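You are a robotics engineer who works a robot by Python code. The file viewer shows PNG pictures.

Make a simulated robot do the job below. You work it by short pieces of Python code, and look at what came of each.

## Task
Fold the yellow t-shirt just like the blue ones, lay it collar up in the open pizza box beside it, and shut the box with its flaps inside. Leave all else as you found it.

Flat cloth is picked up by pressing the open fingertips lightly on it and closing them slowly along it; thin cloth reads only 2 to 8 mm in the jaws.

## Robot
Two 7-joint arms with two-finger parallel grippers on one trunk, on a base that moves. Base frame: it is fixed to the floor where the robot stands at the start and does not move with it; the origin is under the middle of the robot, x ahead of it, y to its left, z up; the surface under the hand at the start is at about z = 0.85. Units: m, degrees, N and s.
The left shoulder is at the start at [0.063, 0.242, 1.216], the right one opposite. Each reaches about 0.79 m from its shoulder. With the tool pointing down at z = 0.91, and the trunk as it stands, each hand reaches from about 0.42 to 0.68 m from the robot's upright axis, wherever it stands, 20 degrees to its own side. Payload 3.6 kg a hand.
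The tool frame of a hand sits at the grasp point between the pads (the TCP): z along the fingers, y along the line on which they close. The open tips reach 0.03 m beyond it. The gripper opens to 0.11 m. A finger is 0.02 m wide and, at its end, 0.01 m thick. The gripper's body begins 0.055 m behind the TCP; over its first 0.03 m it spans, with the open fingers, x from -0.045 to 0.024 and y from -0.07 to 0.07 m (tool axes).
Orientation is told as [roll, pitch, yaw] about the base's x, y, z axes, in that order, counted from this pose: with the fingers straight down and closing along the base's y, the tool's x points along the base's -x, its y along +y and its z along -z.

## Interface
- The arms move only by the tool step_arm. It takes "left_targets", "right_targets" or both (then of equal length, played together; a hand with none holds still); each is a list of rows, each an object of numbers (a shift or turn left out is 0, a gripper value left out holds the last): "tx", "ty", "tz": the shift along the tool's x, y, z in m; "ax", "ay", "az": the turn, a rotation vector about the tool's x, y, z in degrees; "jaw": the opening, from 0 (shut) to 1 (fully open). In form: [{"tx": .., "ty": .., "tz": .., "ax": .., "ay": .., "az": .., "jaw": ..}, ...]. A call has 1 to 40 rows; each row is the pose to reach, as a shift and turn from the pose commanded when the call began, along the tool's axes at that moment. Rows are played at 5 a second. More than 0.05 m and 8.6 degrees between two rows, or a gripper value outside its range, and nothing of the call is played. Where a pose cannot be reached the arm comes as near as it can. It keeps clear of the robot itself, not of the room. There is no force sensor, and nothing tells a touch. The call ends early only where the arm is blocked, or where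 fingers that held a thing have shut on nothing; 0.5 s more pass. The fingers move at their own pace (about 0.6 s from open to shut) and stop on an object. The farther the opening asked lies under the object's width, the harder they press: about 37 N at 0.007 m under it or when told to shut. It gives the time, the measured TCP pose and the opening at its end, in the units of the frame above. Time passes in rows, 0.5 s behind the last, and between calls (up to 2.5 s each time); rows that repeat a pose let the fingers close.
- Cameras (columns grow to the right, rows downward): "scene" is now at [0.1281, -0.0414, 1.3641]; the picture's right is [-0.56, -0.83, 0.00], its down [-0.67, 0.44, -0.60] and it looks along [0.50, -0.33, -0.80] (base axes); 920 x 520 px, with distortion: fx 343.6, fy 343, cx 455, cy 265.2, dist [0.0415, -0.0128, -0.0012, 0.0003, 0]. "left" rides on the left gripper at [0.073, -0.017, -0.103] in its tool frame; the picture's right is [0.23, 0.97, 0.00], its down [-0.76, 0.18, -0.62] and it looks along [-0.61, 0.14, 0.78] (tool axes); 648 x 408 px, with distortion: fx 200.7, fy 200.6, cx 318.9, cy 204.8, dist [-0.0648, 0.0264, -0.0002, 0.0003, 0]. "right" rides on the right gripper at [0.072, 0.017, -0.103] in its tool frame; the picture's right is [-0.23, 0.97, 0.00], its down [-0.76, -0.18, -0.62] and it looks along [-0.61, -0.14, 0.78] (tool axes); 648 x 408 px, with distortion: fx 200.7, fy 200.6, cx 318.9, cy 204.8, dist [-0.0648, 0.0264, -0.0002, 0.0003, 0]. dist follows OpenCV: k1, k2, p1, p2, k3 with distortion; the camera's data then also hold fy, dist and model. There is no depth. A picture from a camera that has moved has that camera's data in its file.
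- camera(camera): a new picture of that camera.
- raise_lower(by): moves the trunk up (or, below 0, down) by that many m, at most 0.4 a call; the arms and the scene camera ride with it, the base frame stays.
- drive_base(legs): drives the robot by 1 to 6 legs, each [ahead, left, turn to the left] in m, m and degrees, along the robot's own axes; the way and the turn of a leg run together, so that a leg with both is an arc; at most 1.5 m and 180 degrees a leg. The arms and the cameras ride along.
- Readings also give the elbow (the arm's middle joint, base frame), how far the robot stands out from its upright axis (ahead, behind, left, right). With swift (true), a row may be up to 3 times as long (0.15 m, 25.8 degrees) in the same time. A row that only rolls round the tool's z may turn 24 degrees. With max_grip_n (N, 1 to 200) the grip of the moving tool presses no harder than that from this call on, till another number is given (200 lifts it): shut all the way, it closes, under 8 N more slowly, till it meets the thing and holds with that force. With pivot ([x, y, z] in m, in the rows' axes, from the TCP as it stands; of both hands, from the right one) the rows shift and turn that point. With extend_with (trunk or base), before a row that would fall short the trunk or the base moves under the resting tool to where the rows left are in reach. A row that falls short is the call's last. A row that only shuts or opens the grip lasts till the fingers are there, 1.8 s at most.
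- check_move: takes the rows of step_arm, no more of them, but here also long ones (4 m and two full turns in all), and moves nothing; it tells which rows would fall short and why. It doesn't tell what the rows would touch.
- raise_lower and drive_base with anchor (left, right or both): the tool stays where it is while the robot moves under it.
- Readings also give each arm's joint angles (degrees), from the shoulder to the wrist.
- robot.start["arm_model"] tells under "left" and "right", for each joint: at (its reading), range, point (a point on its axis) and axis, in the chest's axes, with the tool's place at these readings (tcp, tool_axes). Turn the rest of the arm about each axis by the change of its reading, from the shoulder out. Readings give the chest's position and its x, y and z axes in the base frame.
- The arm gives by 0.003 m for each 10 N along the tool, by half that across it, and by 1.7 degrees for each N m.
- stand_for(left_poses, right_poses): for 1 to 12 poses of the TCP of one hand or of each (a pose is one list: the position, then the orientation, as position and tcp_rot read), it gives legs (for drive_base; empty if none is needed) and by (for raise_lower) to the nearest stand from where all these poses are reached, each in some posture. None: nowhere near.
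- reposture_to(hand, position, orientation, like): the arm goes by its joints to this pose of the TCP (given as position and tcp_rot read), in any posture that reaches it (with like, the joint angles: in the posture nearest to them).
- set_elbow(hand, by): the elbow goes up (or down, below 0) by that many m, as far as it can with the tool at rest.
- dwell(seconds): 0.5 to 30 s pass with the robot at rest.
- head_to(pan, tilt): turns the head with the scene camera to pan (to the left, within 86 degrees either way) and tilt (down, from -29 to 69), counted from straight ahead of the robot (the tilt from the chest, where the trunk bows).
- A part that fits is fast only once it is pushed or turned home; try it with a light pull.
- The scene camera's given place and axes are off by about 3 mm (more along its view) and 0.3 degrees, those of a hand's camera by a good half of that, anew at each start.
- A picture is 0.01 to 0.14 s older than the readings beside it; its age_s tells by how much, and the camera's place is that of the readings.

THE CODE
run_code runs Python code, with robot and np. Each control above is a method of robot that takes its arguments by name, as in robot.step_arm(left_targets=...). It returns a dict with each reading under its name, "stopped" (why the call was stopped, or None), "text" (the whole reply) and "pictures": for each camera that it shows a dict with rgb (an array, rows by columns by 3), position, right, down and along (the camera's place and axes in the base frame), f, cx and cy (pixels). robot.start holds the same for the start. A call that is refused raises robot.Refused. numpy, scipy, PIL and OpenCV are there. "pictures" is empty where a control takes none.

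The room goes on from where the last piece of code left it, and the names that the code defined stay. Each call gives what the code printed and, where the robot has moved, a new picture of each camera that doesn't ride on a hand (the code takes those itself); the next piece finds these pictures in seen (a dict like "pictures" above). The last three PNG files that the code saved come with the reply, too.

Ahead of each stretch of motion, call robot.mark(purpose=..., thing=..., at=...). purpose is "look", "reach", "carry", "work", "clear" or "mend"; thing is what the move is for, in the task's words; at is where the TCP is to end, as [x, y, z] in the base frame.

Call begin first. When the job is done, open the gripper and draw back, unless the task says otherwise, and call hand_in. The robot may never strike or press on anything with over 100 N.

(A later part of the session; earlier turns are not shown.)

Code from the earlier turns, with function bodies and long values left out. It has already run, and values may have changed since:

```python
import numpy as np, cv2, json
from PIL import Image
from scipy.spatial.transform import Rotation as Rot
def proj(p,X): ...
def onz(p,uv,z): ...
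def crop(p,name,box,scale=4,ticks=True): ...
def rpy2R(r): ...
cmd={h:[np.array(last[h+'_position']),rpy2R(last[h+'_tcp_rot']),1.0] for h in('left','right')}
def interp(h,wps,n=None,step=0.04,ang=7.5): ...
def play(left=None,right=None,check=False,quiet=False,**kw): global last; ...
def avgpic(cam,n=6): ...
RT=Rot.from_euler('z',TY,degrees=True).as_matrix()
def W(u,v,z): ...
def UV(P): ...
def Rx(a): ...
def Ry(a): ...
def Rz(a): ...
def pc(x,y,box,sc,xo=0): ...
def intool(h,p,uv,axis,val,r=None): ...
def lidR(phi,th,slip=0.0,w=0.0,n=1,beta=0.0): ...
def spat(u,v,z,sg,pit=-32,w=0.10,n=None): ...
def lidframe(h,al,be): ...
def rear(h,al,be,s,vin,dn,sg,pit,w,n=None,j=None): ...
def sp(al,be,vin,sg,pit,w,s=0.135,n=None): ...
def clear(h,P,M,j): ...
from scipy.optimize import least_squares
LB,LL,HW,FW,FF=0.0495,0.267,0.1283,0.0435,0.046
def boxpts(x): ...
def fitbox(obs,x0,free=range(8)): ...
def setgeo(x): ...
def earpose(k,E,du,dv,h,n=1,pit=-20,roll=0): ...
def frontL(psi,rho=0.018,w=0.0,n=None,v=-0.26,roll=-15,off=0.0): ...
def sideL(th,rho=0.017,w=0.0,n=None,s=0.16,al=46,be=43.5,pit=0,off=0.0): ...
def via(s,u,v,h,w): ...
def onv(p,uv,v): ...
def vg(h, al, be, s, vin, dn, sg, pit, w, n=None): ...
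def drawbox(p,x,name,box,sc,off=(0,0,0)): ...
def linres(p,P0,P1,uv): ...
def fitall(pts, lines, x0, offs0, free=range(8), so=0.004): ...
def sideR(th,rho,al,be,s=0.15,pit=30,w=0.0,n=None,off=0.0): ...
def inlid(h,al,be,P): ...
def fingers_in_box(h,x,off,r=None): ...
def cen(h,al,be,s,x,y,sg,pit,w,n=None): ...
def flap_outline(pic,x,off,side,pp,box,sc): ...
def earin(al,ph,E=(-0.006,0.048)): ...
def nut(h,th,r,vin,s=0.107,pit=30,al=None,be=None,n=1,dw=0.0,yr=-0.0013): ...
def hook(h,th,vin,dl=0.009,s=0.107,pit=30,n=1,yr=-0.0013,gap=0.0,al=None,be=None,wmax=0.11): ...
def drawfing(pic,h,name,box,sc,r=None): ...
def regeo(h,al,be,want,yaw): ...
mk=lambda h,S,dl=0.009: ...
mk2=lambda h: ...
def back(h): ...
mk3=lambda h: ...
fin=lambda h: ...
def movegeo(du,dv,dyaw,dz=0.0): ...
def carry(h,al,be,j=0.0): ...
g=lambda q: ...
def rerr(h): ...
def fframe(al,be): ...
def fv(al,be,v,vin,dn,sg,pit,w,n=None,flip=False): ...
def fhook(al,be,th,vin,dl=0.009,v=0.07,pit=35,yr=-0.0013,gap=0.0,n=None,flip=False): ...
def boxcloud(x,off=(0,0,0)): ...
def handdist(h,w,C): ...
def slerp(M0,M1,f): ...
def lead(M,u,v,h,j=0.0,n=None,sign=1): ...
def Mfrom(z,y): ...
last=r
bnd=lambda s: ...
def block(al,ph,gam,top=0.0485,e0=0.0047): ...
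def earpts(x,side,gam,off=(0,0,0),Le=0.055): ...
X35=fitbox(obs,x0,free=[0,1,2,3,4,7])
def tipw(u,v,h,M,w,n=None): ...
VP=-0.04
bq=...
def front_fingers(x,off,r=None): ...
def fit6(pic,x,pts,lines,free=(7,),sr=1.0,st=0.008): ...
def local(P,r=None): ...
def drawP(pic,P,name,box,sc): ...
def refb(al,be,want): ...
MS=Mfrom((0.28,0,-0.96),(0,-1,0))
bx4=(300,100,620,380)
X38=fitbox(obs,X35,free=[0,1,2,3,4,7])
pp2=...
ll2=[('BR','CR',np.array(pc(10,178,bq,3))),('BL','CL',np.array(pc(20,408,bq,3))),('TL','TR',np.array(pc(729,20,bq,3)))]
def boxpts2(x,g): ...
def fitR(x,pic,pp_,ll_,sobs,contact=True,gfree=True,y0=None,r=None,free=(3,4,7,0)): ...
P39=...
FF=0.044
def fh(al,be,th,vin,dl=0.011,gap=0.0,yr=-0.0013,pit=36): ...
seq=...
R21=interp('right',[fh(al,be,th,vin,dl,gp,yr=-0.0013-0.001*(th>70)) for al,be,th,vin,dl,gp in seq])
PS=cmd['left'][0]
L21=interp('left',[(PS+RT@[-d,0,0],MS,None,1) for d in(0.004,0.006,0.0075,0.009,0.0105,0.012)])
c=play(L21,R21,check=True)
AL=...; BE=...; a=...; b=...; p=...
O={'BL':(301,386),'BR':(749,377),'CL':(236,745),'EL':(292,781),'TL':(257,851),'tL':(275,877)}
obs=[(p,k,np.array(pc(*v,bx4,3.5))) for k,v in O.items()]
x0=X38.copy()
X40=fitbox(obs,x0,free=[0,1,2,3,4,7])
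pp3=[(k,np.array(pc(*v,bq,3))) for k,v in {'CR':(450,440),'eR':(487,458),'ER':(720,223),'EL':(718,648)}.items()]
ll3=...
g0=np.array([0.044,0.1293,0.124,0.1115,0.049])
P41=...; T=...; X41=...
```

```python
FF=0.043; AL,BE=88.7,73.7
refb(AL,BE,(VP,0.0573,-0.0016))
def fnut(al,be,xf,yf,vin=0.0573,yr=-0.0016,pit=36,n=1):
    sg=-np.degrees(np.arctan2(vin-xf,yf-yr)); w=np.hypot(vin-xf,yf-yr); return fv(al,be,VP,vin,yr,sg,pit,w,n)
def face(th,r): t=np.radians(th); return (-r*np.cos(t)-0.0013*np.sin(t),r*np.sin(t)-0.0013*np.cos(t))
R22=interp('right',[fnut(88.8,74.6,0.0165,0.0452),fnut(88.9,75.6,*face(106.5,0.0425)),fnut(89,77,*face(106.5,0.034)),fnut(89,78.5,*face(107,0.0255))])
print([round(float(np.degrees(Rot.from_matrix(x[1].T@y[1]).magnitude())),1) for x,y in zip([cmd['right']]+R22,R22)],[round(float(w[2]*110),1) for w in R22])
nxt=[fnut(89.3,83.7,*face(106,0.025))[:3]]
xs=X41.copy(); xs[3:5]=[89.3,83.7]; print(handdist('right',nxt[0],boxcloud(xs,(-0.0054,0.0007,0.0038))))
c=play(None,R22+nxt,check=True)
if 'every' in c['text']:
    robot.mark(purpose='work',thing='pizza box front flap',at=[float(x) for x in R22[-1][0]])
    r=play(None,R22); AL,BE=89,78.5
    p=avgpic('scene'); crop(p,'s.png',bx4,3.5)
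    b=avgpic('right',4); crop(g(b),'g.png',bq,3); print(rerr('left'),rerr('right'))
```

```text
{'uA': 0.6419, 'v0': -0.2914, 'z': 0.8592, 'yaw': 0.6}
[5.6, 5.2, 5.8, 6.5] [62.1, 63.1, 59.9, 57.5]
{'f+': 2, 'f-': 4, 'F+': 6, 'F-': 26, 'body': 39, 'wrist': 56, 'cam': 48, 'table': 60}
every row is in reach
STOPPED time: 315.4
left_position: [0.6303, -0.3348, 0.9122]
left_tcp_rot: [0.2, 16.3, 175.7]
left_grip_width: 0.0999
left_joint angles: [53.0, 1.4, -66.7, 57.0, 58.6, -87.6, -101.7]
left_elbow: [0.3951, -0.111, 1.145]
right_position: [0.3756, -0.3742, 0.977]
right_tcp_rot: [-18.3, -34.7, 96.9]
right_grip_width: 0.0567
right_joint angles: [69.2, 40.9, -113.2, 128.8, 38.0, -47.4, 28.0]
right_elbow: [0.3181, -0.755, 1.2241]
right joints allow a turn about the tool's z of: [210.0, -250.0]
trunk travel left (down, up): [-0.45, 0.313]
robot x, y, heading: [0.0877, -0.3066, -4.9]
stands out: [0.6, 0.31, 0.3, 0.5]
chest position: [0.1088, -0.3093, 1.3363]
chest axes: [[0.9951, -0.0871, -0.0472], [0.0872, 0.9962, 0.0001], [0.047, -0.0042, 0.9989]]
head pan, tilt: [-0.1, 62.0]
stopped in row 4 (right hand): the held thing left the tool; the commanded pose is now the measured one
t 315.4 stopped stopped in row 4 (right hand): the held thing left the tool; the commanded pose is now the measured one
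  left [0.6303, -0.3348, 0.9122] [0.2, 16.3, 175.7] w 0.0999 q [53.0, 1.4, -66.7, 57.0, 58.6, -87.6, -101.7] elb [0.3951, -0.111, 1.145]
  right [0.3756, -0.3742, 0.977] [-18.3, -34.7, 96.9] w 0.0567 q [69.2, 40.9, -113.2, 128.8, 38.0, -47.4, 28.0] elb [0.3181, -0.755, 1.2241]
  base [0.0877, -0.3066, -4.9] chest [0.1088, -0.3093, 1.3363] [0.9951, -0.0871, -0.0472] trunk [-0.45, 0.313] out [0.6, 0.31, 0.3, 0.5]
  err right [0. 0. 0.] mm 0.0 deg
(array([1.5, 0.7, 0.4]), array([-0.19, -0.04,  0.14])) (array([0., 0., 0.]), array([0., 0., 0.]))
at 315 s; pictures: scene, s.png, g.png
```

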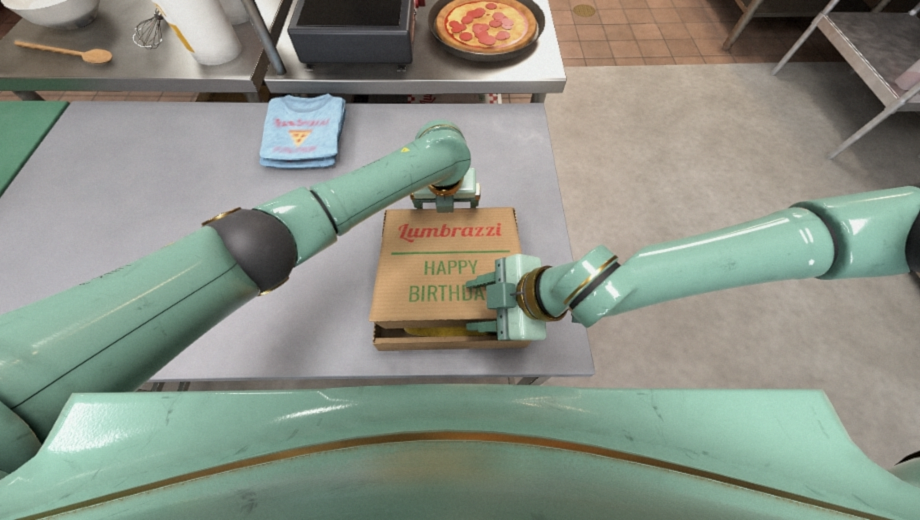

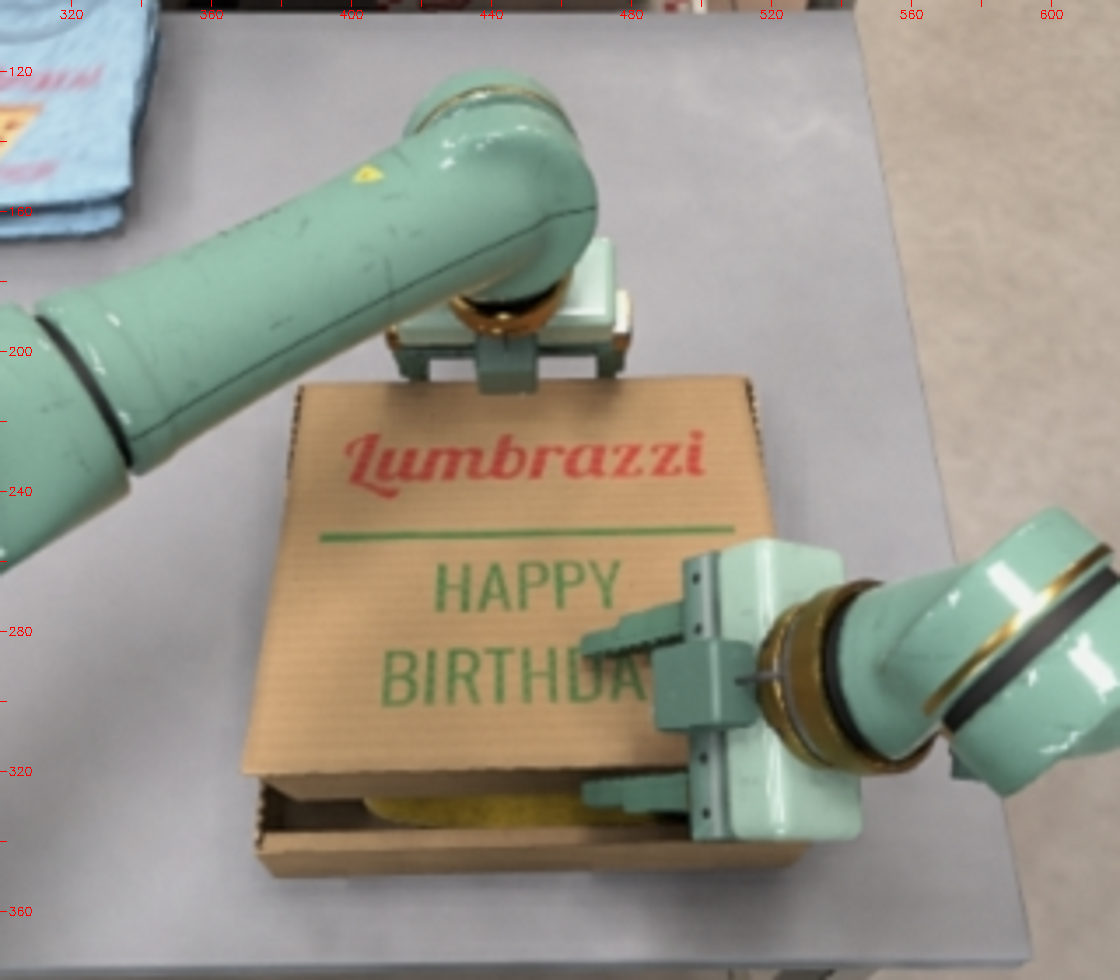

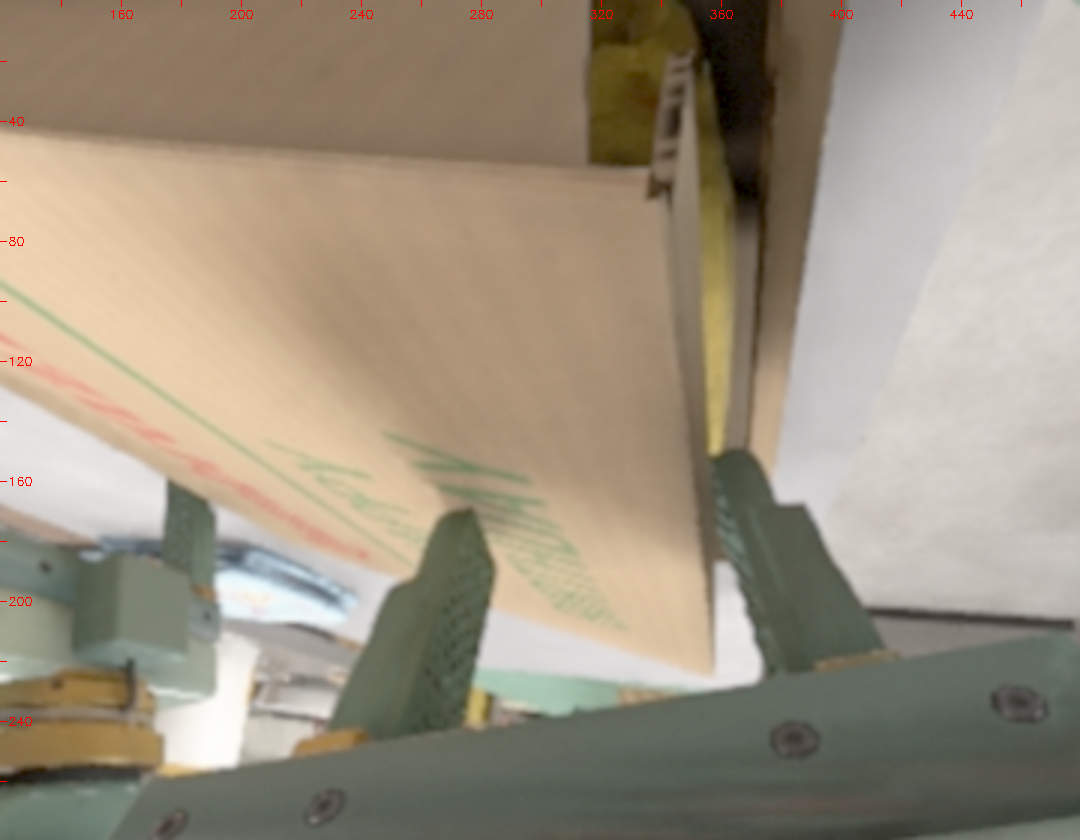

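```python
O={'BL':(300,385),'BR':(749,377),'CL':(243,773),'EL':(295,799),'TL':(257,851),'tL':(275,877)}
obs=[(p,k,np.array(pc(*v,bx4,3.5))) for k,v in O.items()]
x0=X40.copy(); x0[4]=78
X42=fitbox(obs,x0,free=[0,1,2,3,4,7])
pp4=[(k,np.array(pc(*v,bq,3))) for k,v in {'CR':(655,181),'eR':(660,190),'ER':(684,58),'CL':(708,672)}.items()]
ll4=[('BR','CR',np.array(pc(10,135,bq,3))),('BL','CL',np.array(pc(10,386,bq,3))),('TL','TR',np.array(pc(838,20,bq,3))),('TL','TR',np.array(pc(779,465,bq,3)))]
g0=np.array([0.043,0.1297,0.125,0.1117,0.049])
for ct in(False,True):
    X43,gg,P43=fitR(X42,b,pp4,ll4,obs,contact=ct); o=local(P43)
    E=UV((P43['EL']+P43['ER'])/2); T=UV((P43['TL']+P43['TR'])/2); print('edge - wall outer top',(E-T).round(4))
for q in((782,20),(752,440)): print('inner',(UV(onz(b,np.array([pc(*q,bq,3)]),T[2])[0])-T).round(4))
for dz in(0.02,0.035): print('shirt hem',[(UV(onz(b,np.array([pc(*q,bq,3)]),T[2]-dz)[0])-T).round(4) for q in((708,60),(733,220),(730,420))])
drawP(g(b),P43,'h.png',bq,3); drawfing(b,'right','h.png',bq,3)
```

```text
uA 0.6478 v0 -0.2941 yaw 0.8 alpha 89.3 beta 77.2 (phi 166.5) L 99.0 R 99.0 front 105.4 tilt 0.0 rms 0.47
t mm [  1.1  11.5 -12.3] rot [1.19 2.68 2.19] geo [0.0469 0.1294 0.1293 0.1136 0.0489] x [  0.6471  88.6256  77.9106 108.5066] rms 2.85
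rear [-0.0516  0.0526 -0.016 ] r 0.0550 ang -163.1
front [-0.0498  0.0041  0.0133] r 0.0139 ang 107.2
edge [-0.      0.0149  0.0445] wall top outer [-0.     -0.0024  0.0651] C [ 0.3813 -0.2848  0.9555]
edge - wall outer top [0.0223 0.0008 0.015 ]
t mm [-1.6 -1.9  5.2] rot [-1.31  1.56  1.75] geo [0.0408 0.1291 0.1294 0.1113 0.0471] x [  0.6483  92.5184  73.4326 108.8636] rms 3.77
rear [-0.0355  0.0597 -0.0021] r 0.0598 ang -178.0
front [-0.0335  0.0109  0.0267] r 0.0289 ang 112.3
edge [-0.      0.0132  0.0386] wall top outer [-0.      0.0019  0.0688] C [ 0.3792 -0.3003  0.9685]
edge - wall outer top [0.0189 0.0014 0.026 ]
inner [ 0.0124 -0.0955 -0.    ]
inner [ 0.0087  0.0253 -0.    ]
shirt hem [array([ 0.0248, -0.0785, -0.02  ]), array([ 0.0188, -0.043 , -0.02  ]), array([ 0.0166,  0.0451, -0.02  ])]
shirt hem [array([ 0.0258, -0.069 , -0.035 ]), array([ 0.0191, -0.0294, -0.035 ]), array([ 0.0168,  0.0689, -0.035 ])]
at 315 s; pictures: h.png
```

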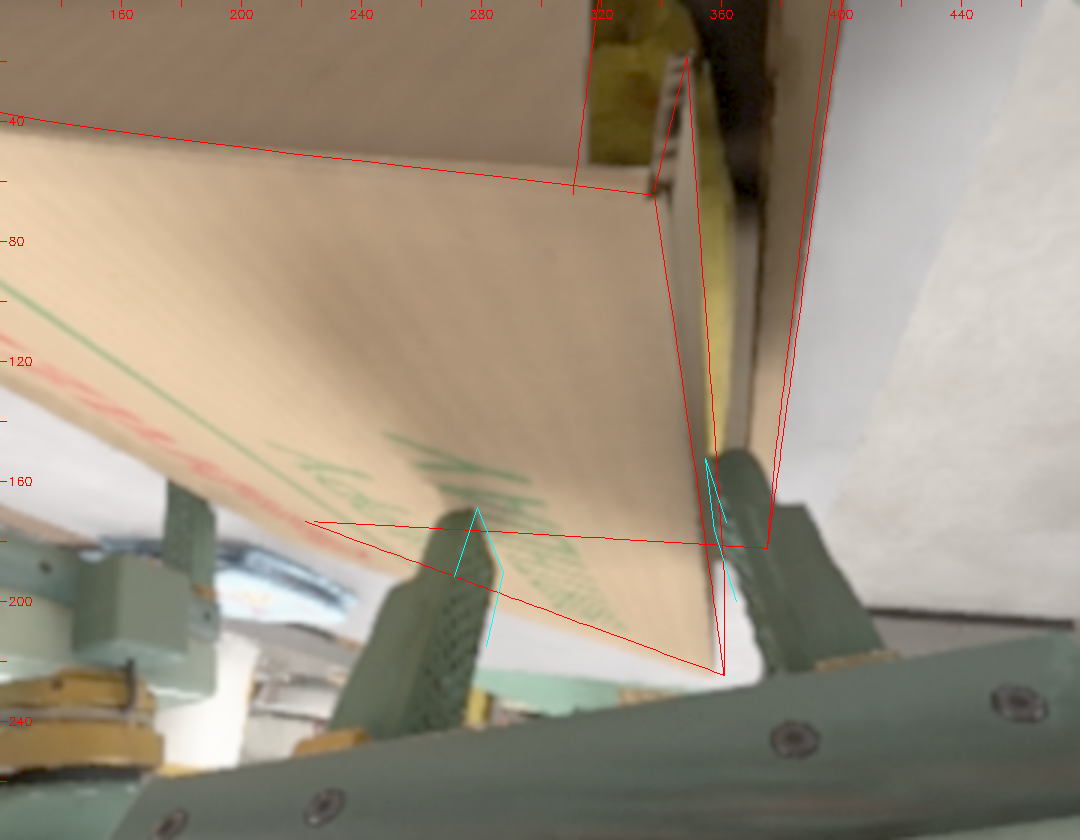

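```python
AL,BE=89.3,77.2
cmd['right'][2]=0.0575/0.11
refb(AL,BE,(VP,0.0573,-0.0013))
def relF(al,be):
    C,F=fframe(al,be); return (F.T@(cmd['right'][0]-C),F.T@cmd['right'][1])
RF=relF(AL,BE)
def carF(al,be,dx=0.0):
    C,F=fframe(al,be); return (C+F@(RF[0]+[-dx,0,0]),F@RF[1],cmd['right'][2])
R23=[carF(89.3,be,dx) for be,dx in((79.5,0.0005),(81.6,0.0008),(83.5,0.0005))]
robot.mark(purpose='work',thing='pizza box front flap',at=[float(x) for x in R23[-1][0]])
r=play(None,R23); BE=83.5
p=avgpic('scene'); crop(p,'s.png',(350,190,560,370),5)
b=avgpic('right',4); crop(g(b),'g.png',(240,0,480,280),3.5); print(rerr('left'),rerr('right'))
```

```text
{'uA': 0.6418, 'v0': -0.2914, 'z': 0.8556, 'yaw': 0.6}
t 316.4 stopped None
  left [0.6307, -0.3348, 0.9119] [0.3, 16.2, 175.9] w 0.0999 q [53.1, 1.3, -66.7, 56.7, 58.6, -87.5, -101.7] elb [0.3951, -0.111, 1.145]
  right [0.3694, -0.374, 0.9508] [-25.7, -33.1, 101.0] w 0.0567 q [60.4, 41.1, -111.5, 127.0, 24.6, -50.0, 29.8] elb [0.2979, -0.7539, 1.1918]
  base [0.0877, -0.3066, -4.9] chest [0.1087, -0.3092, 1.3363] [0.9951, -0.087, -0.0471] trunk [-0.45, 0.313] out [0.6, 0.31, 0.3, 0.5]
  err right [-0.3 -0.2  0.5] mm 0.2 deg
(array([1.9, 0.7, 0.1]), array([-0.29,  0.06,  0.32])) (array([-0.2, -0.2,  0.5]), array([-0.19, -0.04, -0.04]))
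at 316 s; pictures: scene, s.png, g.png
```

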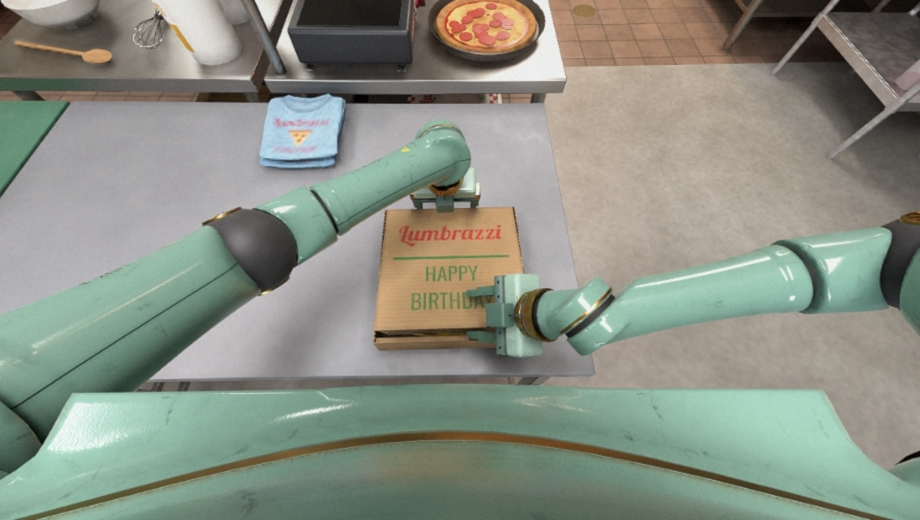

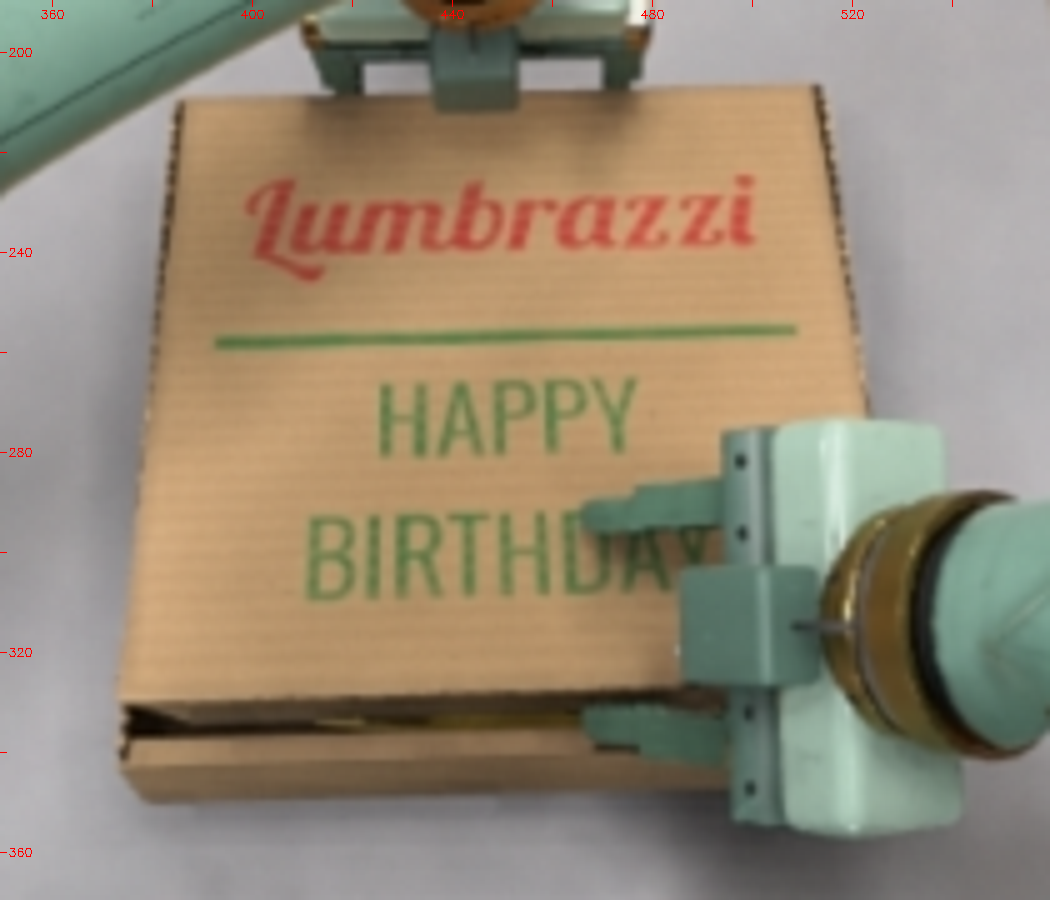

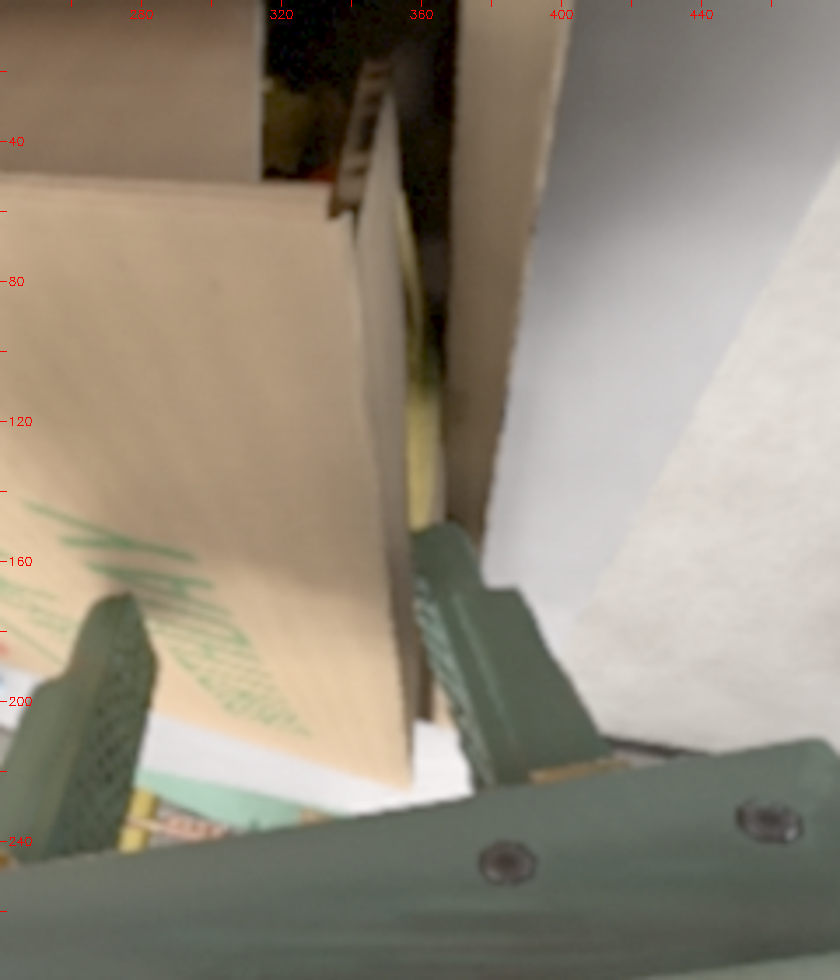

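```python
C,F=fframe(89.3,83.5); Ff=np.column_stack([F[:,1],-F[:,0],F[:,2]]); P,M,j=cmd['right']
print((Ff.T@(P+M@[0.01,-j*0.055,0.03]-C)).round(4),(Ff.T@(P+M@[0.01,j*0.055,0.03]-C)).round(4))
R24=interp('right',[fnut(89.3,84.3,0.004,0.0205,vin=0.058,yr=-0.0013),fnut(89.3,84.8,-0.006,0.0165,vin=0.058,yr=-0.0013),fnut(89.3,86,-0.019,0.012,vin=0.058,yr=-0.0013),fnut(89.5,88,-0.022,0.009,vin=0.058,yr=-0.0013),fnut(89.7,89.8,-0.022,0.007,vin=0.058,yr=-0.0013)])
print([round(float(np.degrees(Rot.from_matrix(x[1].T@y[1]).magnitude())),1) for x,y in zip([cmd['right']]+R24,R24)],[round(float(w[2]*110),1) for w in R24])
xs=X42.copy(); xs[3:5]=[89.7,89.8]; xs[7]=90; print(handdist('right',R24[-1],boxcloud(xs,(-0.005,0.002,0.0026))))
c=play(None,R24,check=True)
if 'every' in c['text']:
    robot.mark(purpose='work',thing='pizza box lid',at=[float(x) for x in R24[-1][0]])
    r=play(None,R24); AL,BE=89.7,89.8
    p=avgpic('scene'); crop(p,'s.png',(350,190,560,370),5)
    b=avgpic('right',4); crop(b,'g.png',(180,0,480,280),3.5); a=avgpic('left',4); crop(a,'h.png',(130,100,520,300),3); print(rerr('left'),rerr('right'))
```

```text
[-0.04    0.0578 -0.0013] [-0.0401  0.0072  0.0261]
[5.7, 5.9, 4.5, 0.3, 0.6] [58.2, 66.4, 78.1, 80.7, 80.4]
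{'f+': 14, 'f-': 3, 'F+': 27, 'F-': 25, 'body': 56, 'wrist': 74, 'cam': 63, 'table': 47}
every row is in reach
t 318.0 stopped None
  left [0.6305, -0.335, 0.9118] [0.2, 16.2, 175.7] w 0.0999 q [53.1, 1.3, -66.7, 56.7, 58.6, -87.5, -101.8] elb [0.3951, -0.111, 1.145]
  right [0.3621, -0.3731, 0.9347] [-6.9, -35.9, 90.0] w 0.0816 q [67.9, 38.1, -116.7, 121.1, 44.2, -38.2, 22.9] elb [0.323, -0.7441, 1.2139]
  base [0.0877, -0.3066, -4.9] chest [0.1088, -0.3093, 1.3363] [0.9951, -0.087, -0.0471] trunk [-0.45, 0.313] out [0.6, 0.31, 0.3, 0.49]
  err right [-0.5  0.1  0.3] mm 0.2 deg
(array([1.7, 0.5, 0. ]), array([-0.19,  0.06,  0.14])) (array([-0.5,  0. ,  0.3]), array([ 0.1 , -0.16, -0.15]))
at 318 s; pictures: scene, s.png, g.png, h.png
```

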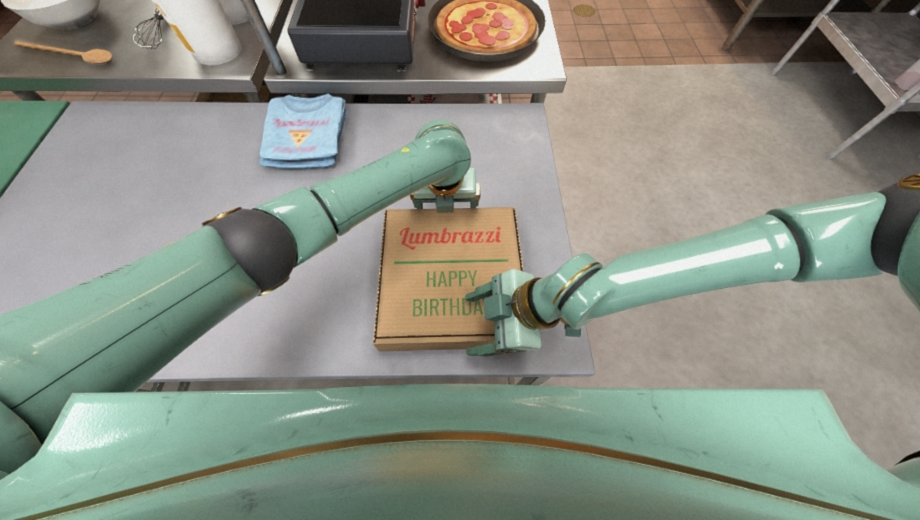

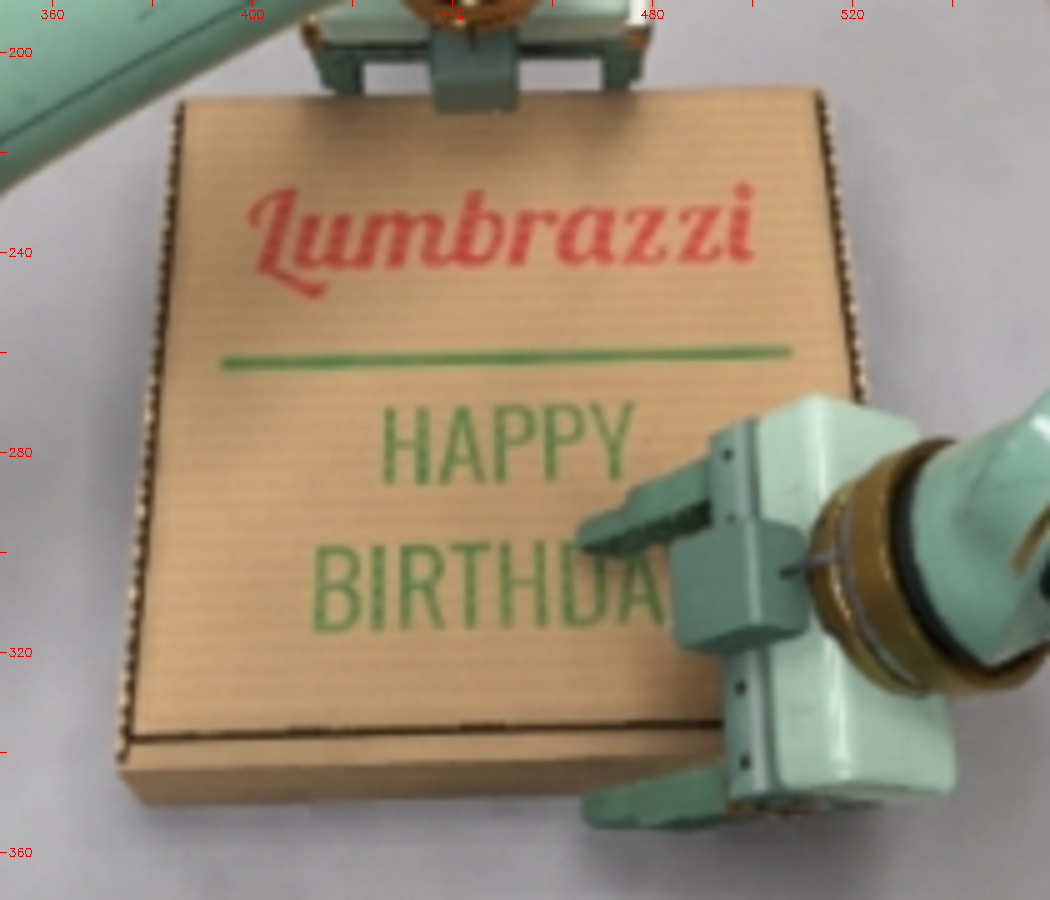

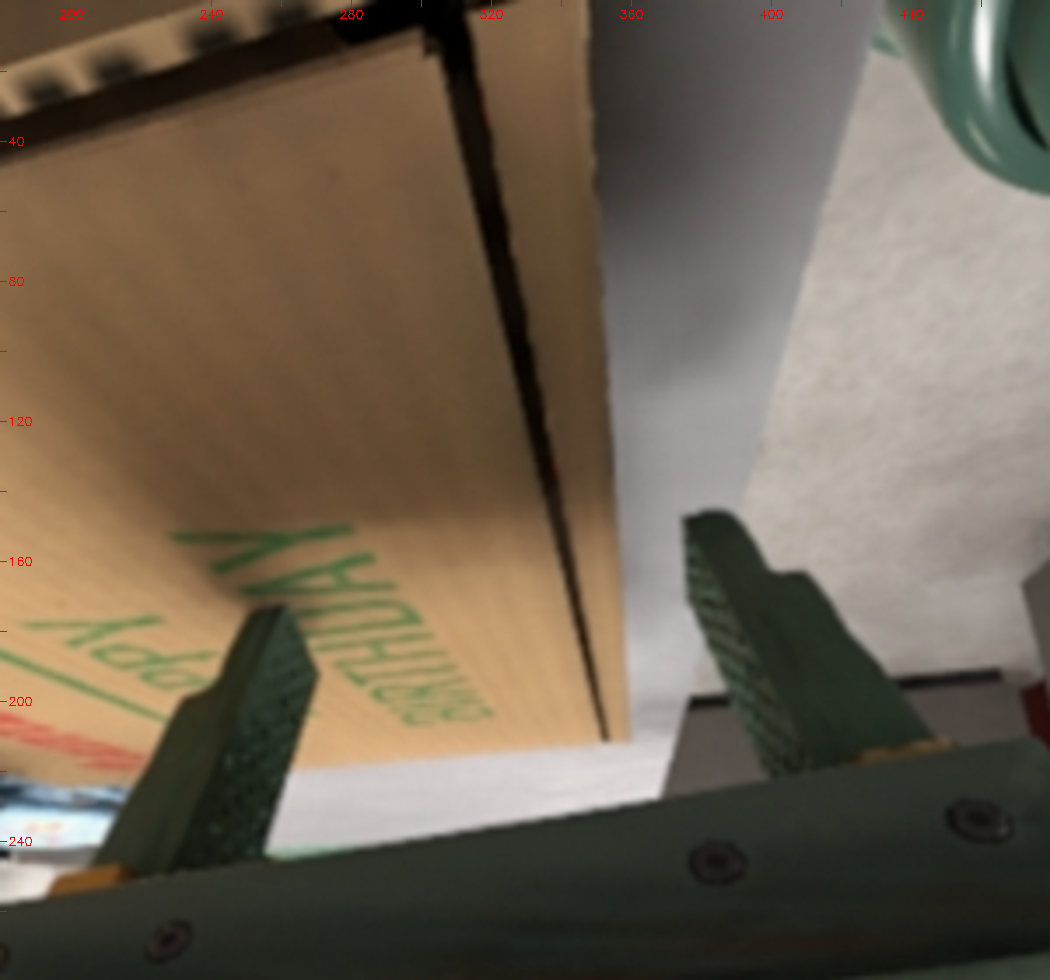

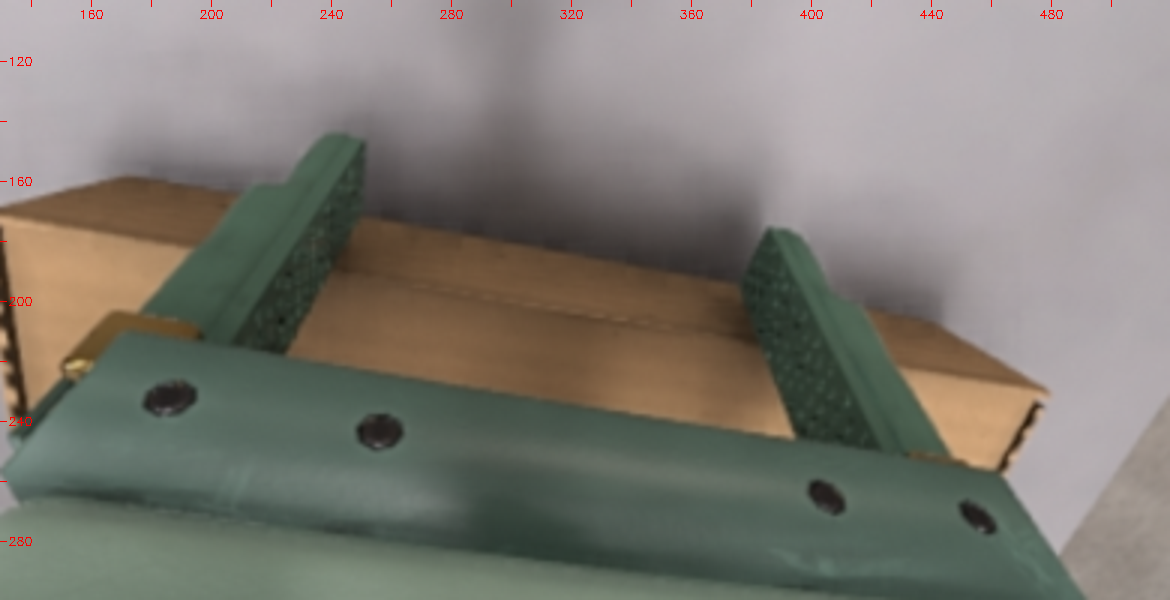

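```python
P,M,j=cmd['right']; up=np.array([0,0,1.0])
Rp=[(P-0.0025*up,M,j)]
robot.mark(purpose='work',thing='pizza box lid',at=[float(x) for x in Rp[-1][0]])
r=play(None,Rp); print(rerr('right'))
b0=avgpic('right',4)
PS=cmd['left'][0]
R25=interp('right',[(P+0.012*up,M,j,1),(P+RT@[0.005,-0.035,0.04],M,1.0,1),(P+RT@[0.03,-0.10,0.075],M,1.0,2)])
L25=interp('left',[(PS+RT@[0.008,0,0.008],MS,None,1),(PS+RT@[0.008,0.01,0.05],MS,1.0,1),(PS+RT@[-0.01,0.05,0.075],MS,1.0,1),(PS+RT@[-0.025,0.095,0.085],MS,1.0,1)])
xs[3:5]=[90,90]; Cc=boxcloud(xs,(-0.004,0.001,0.002))
print([min(v for v in handdist('left',w,Cc).values() if v is not None) for w in L25],[min(v for v in handdist('right',w,Cc).values() if v is not None) for w in R25])
c=play(L25,R25,check=True)
if 'every' in c['text']:
    robot.mark(purpose='clear',thing='pizza box',at=[float(x) for x in R25[-1][0]])
    r=play(L25,R25)
    p=avgpic('scene'); crop(p,'s.png',(350,190,560,370),5)
    b=avgpic('right',4); a=avgpic('left',4); Image.fromarray(np.hstack([a['rgb'],b['rgb']])).save('g.png'); crop(b0,'h.png',(180,0,480,280),3)
```

```text
t 318.5 stopped None
  left [0.6305, -0.335, 0.9118] [0.2, 16.2, 175.7] w 0.0999 q [53.1, 1.3, -66.7, 56.7, 58.6, -87.5, -101.8] elb [0.3951, -0.111, 1.145]
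  right [0.3625, -0.3733, 0.9326] [-6.9, -35.9, 90.0] w 0.0816 q [67.6, 38.1, -116.7, 120.8, 44.0, -38.0, 22.7] elb [0.3229, -0.7431, 1.2129]
  base [0.0877, -0.3066, -4.9] chest [0.1088, -0.3093, 1.3363] [0.9951, -0.087, -0.0471] trunk [-0.45, 0.313] out [0.6, 0.31, 0.3, 0.49]
  err right [-0.1 -0.1  0.7] mm 0.2 deg
(array([-0.1, -0.1,  0.7]), array([ 0.1 , -0.16, -0.15]))
[10, 30, 51, 61] [16, 44, 55, 71]
every row is in reach
Traceback (most recent call last):
  File "code207", line 14, in <module>
    r=play(L25,R25)
  File "code4", line 25, in play
    r=robot.step_arm(**{h+'_targets':[row(h,*w) for w in tr[h][i:i+40]] for h in tr},**kw)
Refused: row 3 steps farther than a row can; nothing moved
at 319 s; pictures: scene
```

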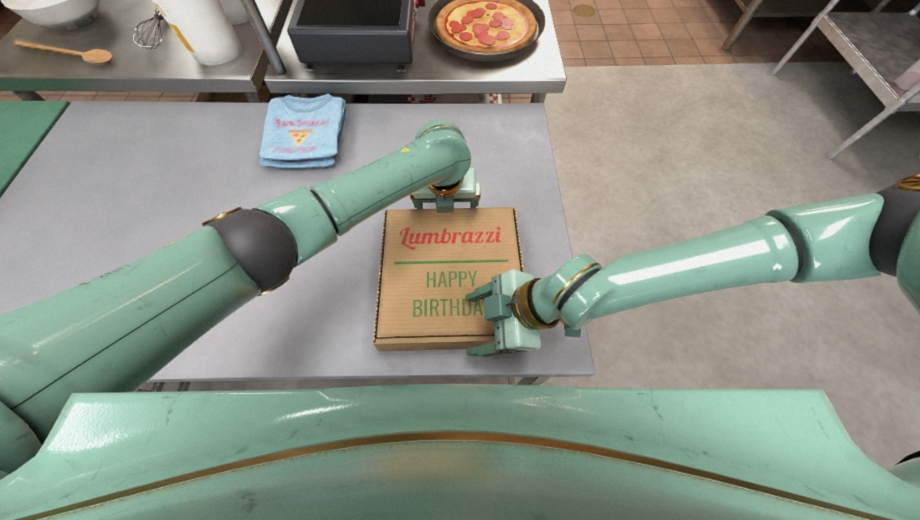

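```python
up=np.array([0,0,1.0])
print(P,j,PS)
print(cmd['right'][0],cmd['left'][0])
R25=interp('right',[(P+0.012*up,M,j,1),(P+RT@np.array([0.005,-0.035,0.04]),M,1.0),(P+RT@np.array([0.03,-0.10,0.075]),M,1.0)],step=0.046)
L25=interp('left',[(PS+RT@np.array([0.008,0,0.008]),MS,None,1),(PS+RT@np.array([0.008,0.01,0.05]),MS,1.0),(PS+RT@np.array([-0.025,0.095,0.085]),MS,1.0)],step=0.046)
print(len(R25),len(L25))
for r in R25: print(np.round(r[0],4), r[2])
for r in L25: print(np.round(r[0],4), r[2])
```

```text
[ 0.36256257 -0.3731708   0.93443386] 0.7311764549439915 [ 0.62872587 -0.33536308  0.9118    ]
[ 0.36256257 -0.3731708   0.93193386] [ 0.62872587 -0.33536308  0.9118    ]
4 5
[ 0.3626 -0.3732  0.9464] 0.7311764549439915
[ 0.3648 -0.4085  0.9744] 1.0
[ 0.3747 -0.4418  0.9919] 1.0
[ 0.3846 -0.4752  1.0094] 1.0
[ 0.6367 -0.336   0.9198] 0.9090909090909092
[ 0.6375 -0.326   0.9618] 1.0
[ 0.6287 -0.2969  0.9735] 1.0
[ 0.62   -0.2678  0.9851] 1.0
[ 0.6113 -0.2387  0.9968] 1.0
at 319 s; pictures: none, as the robot has not moved
```

```python
robot.mark(purpose='clear',thing='pizza box',at=[float(x) for x in R25[-1][0]])
r=play(L25,R25)
p=robot.camera(camera='scene')['pictures']['scene']
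crop(p,'/tmp/s_end.png',(350,190,560,370),5)
from PIL import Image
Image.fromarray(robot.camera(camera='left')['pictures']['left']['rgb']).resize((1296,816),Image.LANCZOS).save('/tmp/l_end.png')
Image.fromarray(robot.camera(camera='right')['pictures']['right']['rgb']).resize((1296,816),Image.LANCZOS).save('/tmp/r_end.png')
```

```text
t 320.6 stopped None
  left [0.613, -0.2369, 0.9963] [0.1, 16.4, 175.7] w 0.1101 q [51.9, 22.1, -60.2, 89.5, 73.6, -108.6, -91.3] elb [0.3921, 0.003, 1.151]
  right [0.3842, -0.4752, 1.01] [-6.9, -35.6, 90.0] w 0.1095 q [91.2, 57.1, -127.9, 129.8, 73.6, -29.5, -8.4] elb [0.273, -0.8171, 1.3131]
  base [0.0877, -0.3066, -4.9] chest [0.1091, -0.3098, 1.3362] [0.9951, -0.087, -0.0474] trunk [-0.45, 0.313] out [0.58, 0.31, 0.41, 0.57]
  err left [ 1.7  1.8 -0.5] mm 0.2 deg
  err right [-0.4  0.   0.6] mm 0.3 deg
at 321 s; pictures: scene, s_end.png, l_end.png, r_end.png
```

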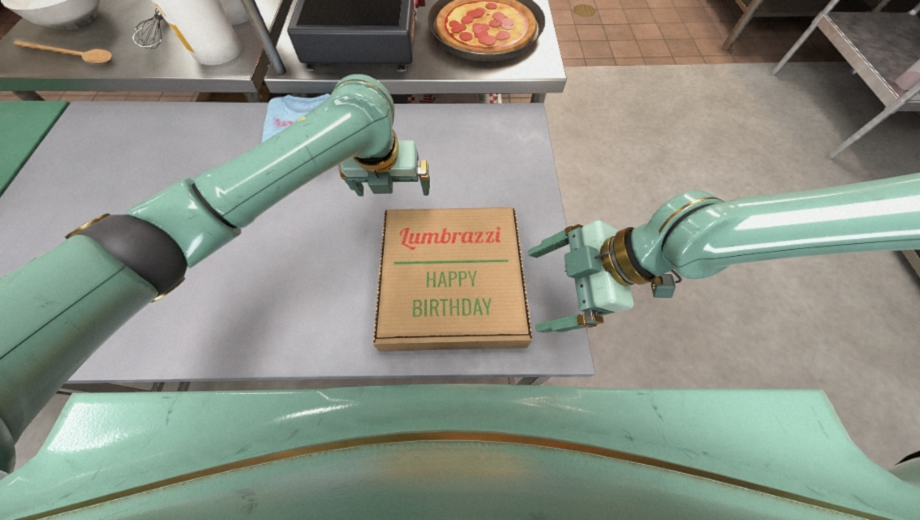

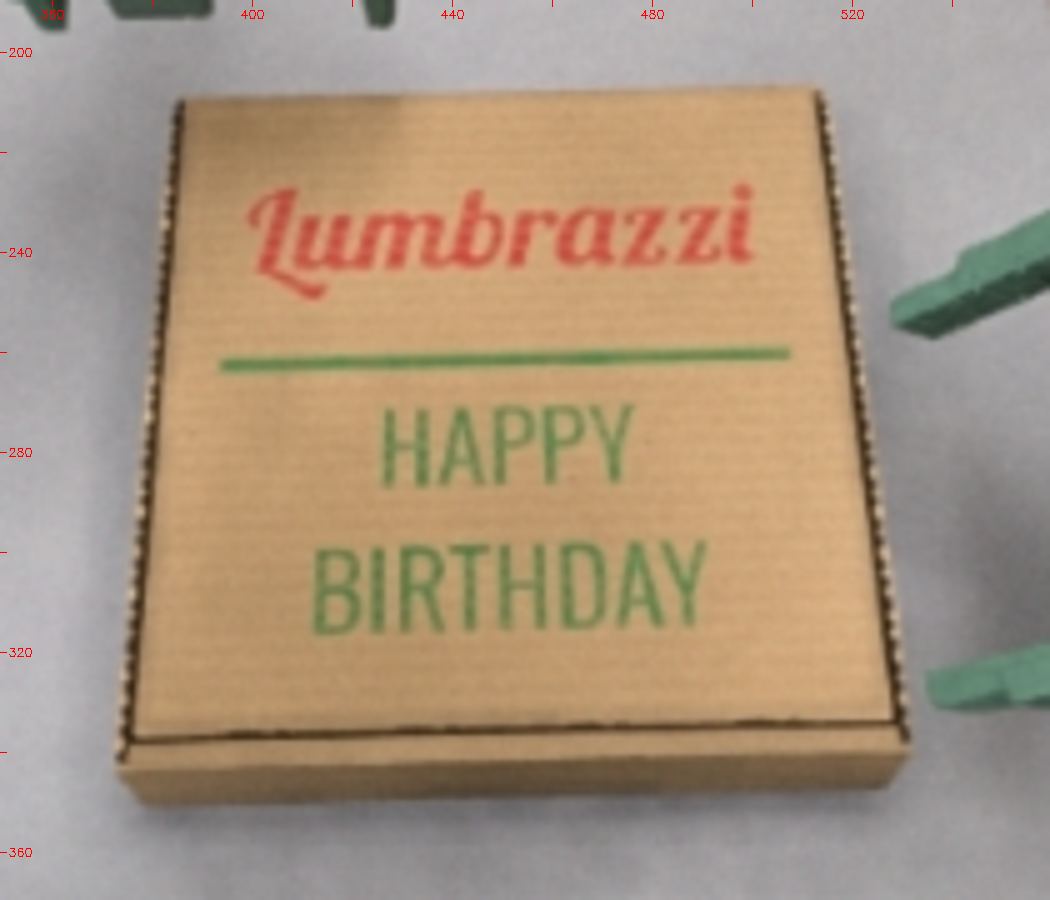

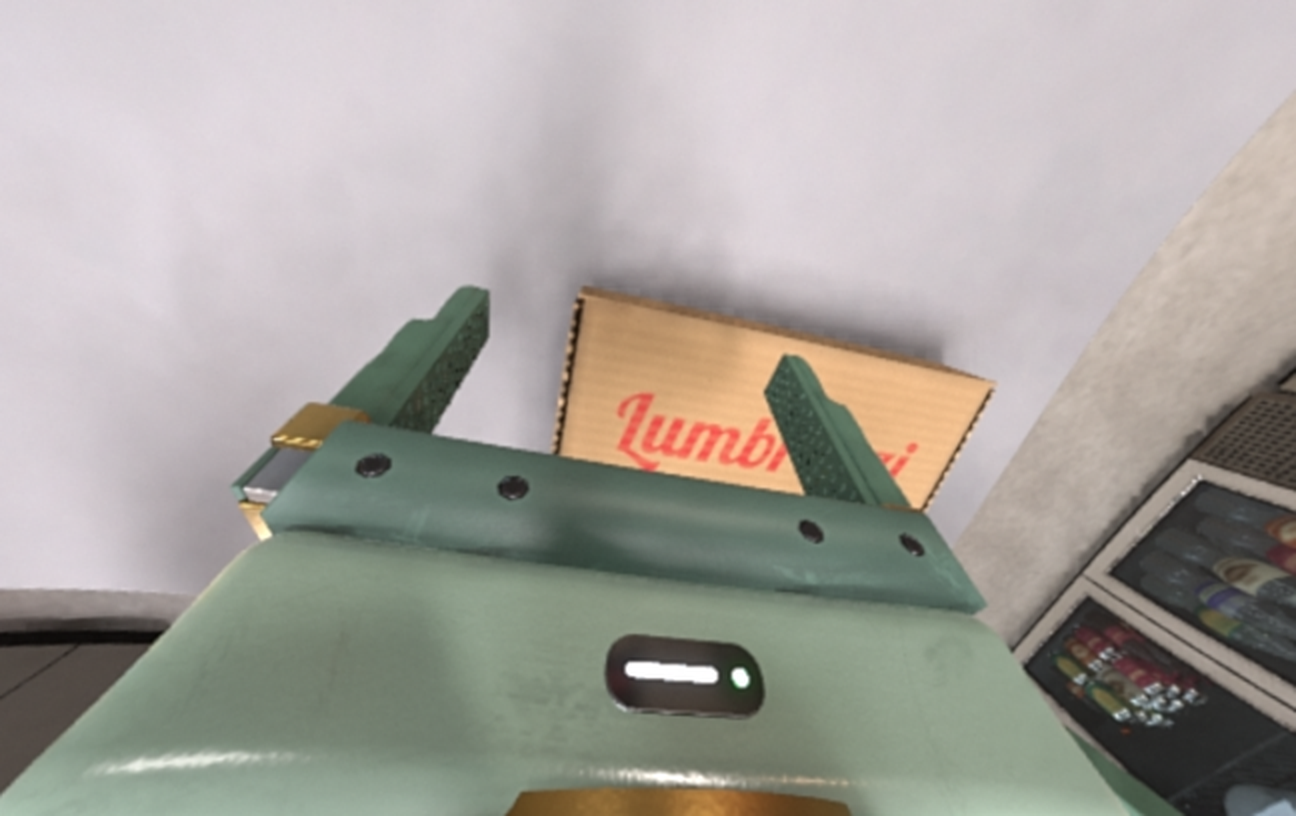

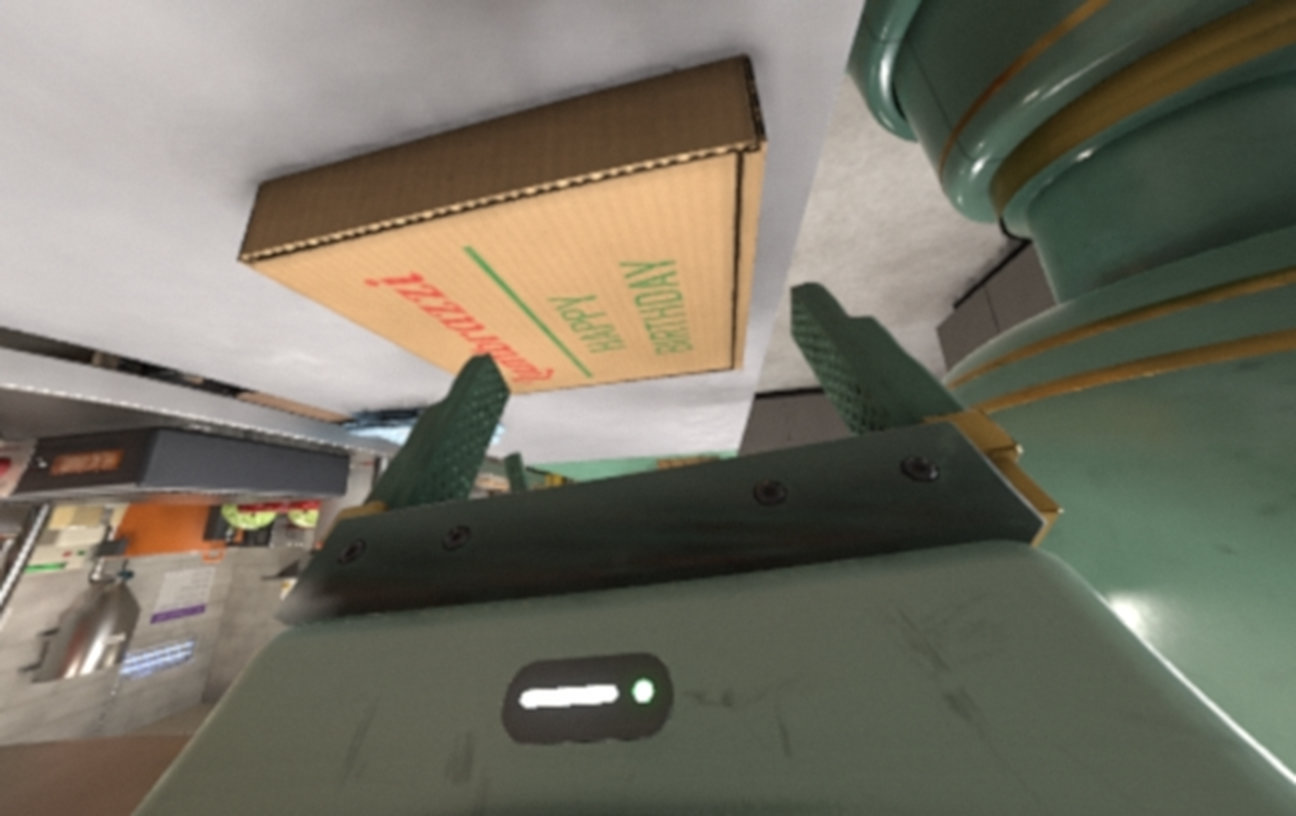

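```python
a0=robot.camera(camera='right')['pictures']['right']['rgb'].astype(float)
s0=robot.camera(camera='scene')['pictures']['scene']['rgb'].astype(float)
robot.dwell(seconds=3)
a1=robot.camera(camera='right')['pictures']['right']['rgb'].astype(float)
p1=robot.camera(camera='scene')['pictures']['scene']; s1=p1['rgb'].astype(float)
import cv2
g=lambda a:cv2.cvtColor(a.astype(np.uint8),cv2.COLOR_RGB2GRAY).astype(np.float32)
print('scene shift',cv2.phaseCorrelate(g(s0)[215:335,385:520],g(s1)[215:335,385:520]))
print('right shift',cv2.phaseCorrelate(g(a0)[100:190,250:380],g(a1)[100:190,250:380]))
Image.fromarray(a1[10:210,100:400].astype(np.uint8)[::-1,::-1]).resize((1200,800),Image.LANCZOS).save('/tmp/r_end2.png')
crop(p1,'/tmp/s_end2.png',(350,190,560,370),5)
```

```text
scene shift ((0.5746465586460516, -0.0057386507763297345), 0.948488659211147)
right shift ((0.5088442639944049, -0.07307540764209364), 0.9899397466212143)
at 324 s; pictures: scene, r_end2.png, s_end2.png
```

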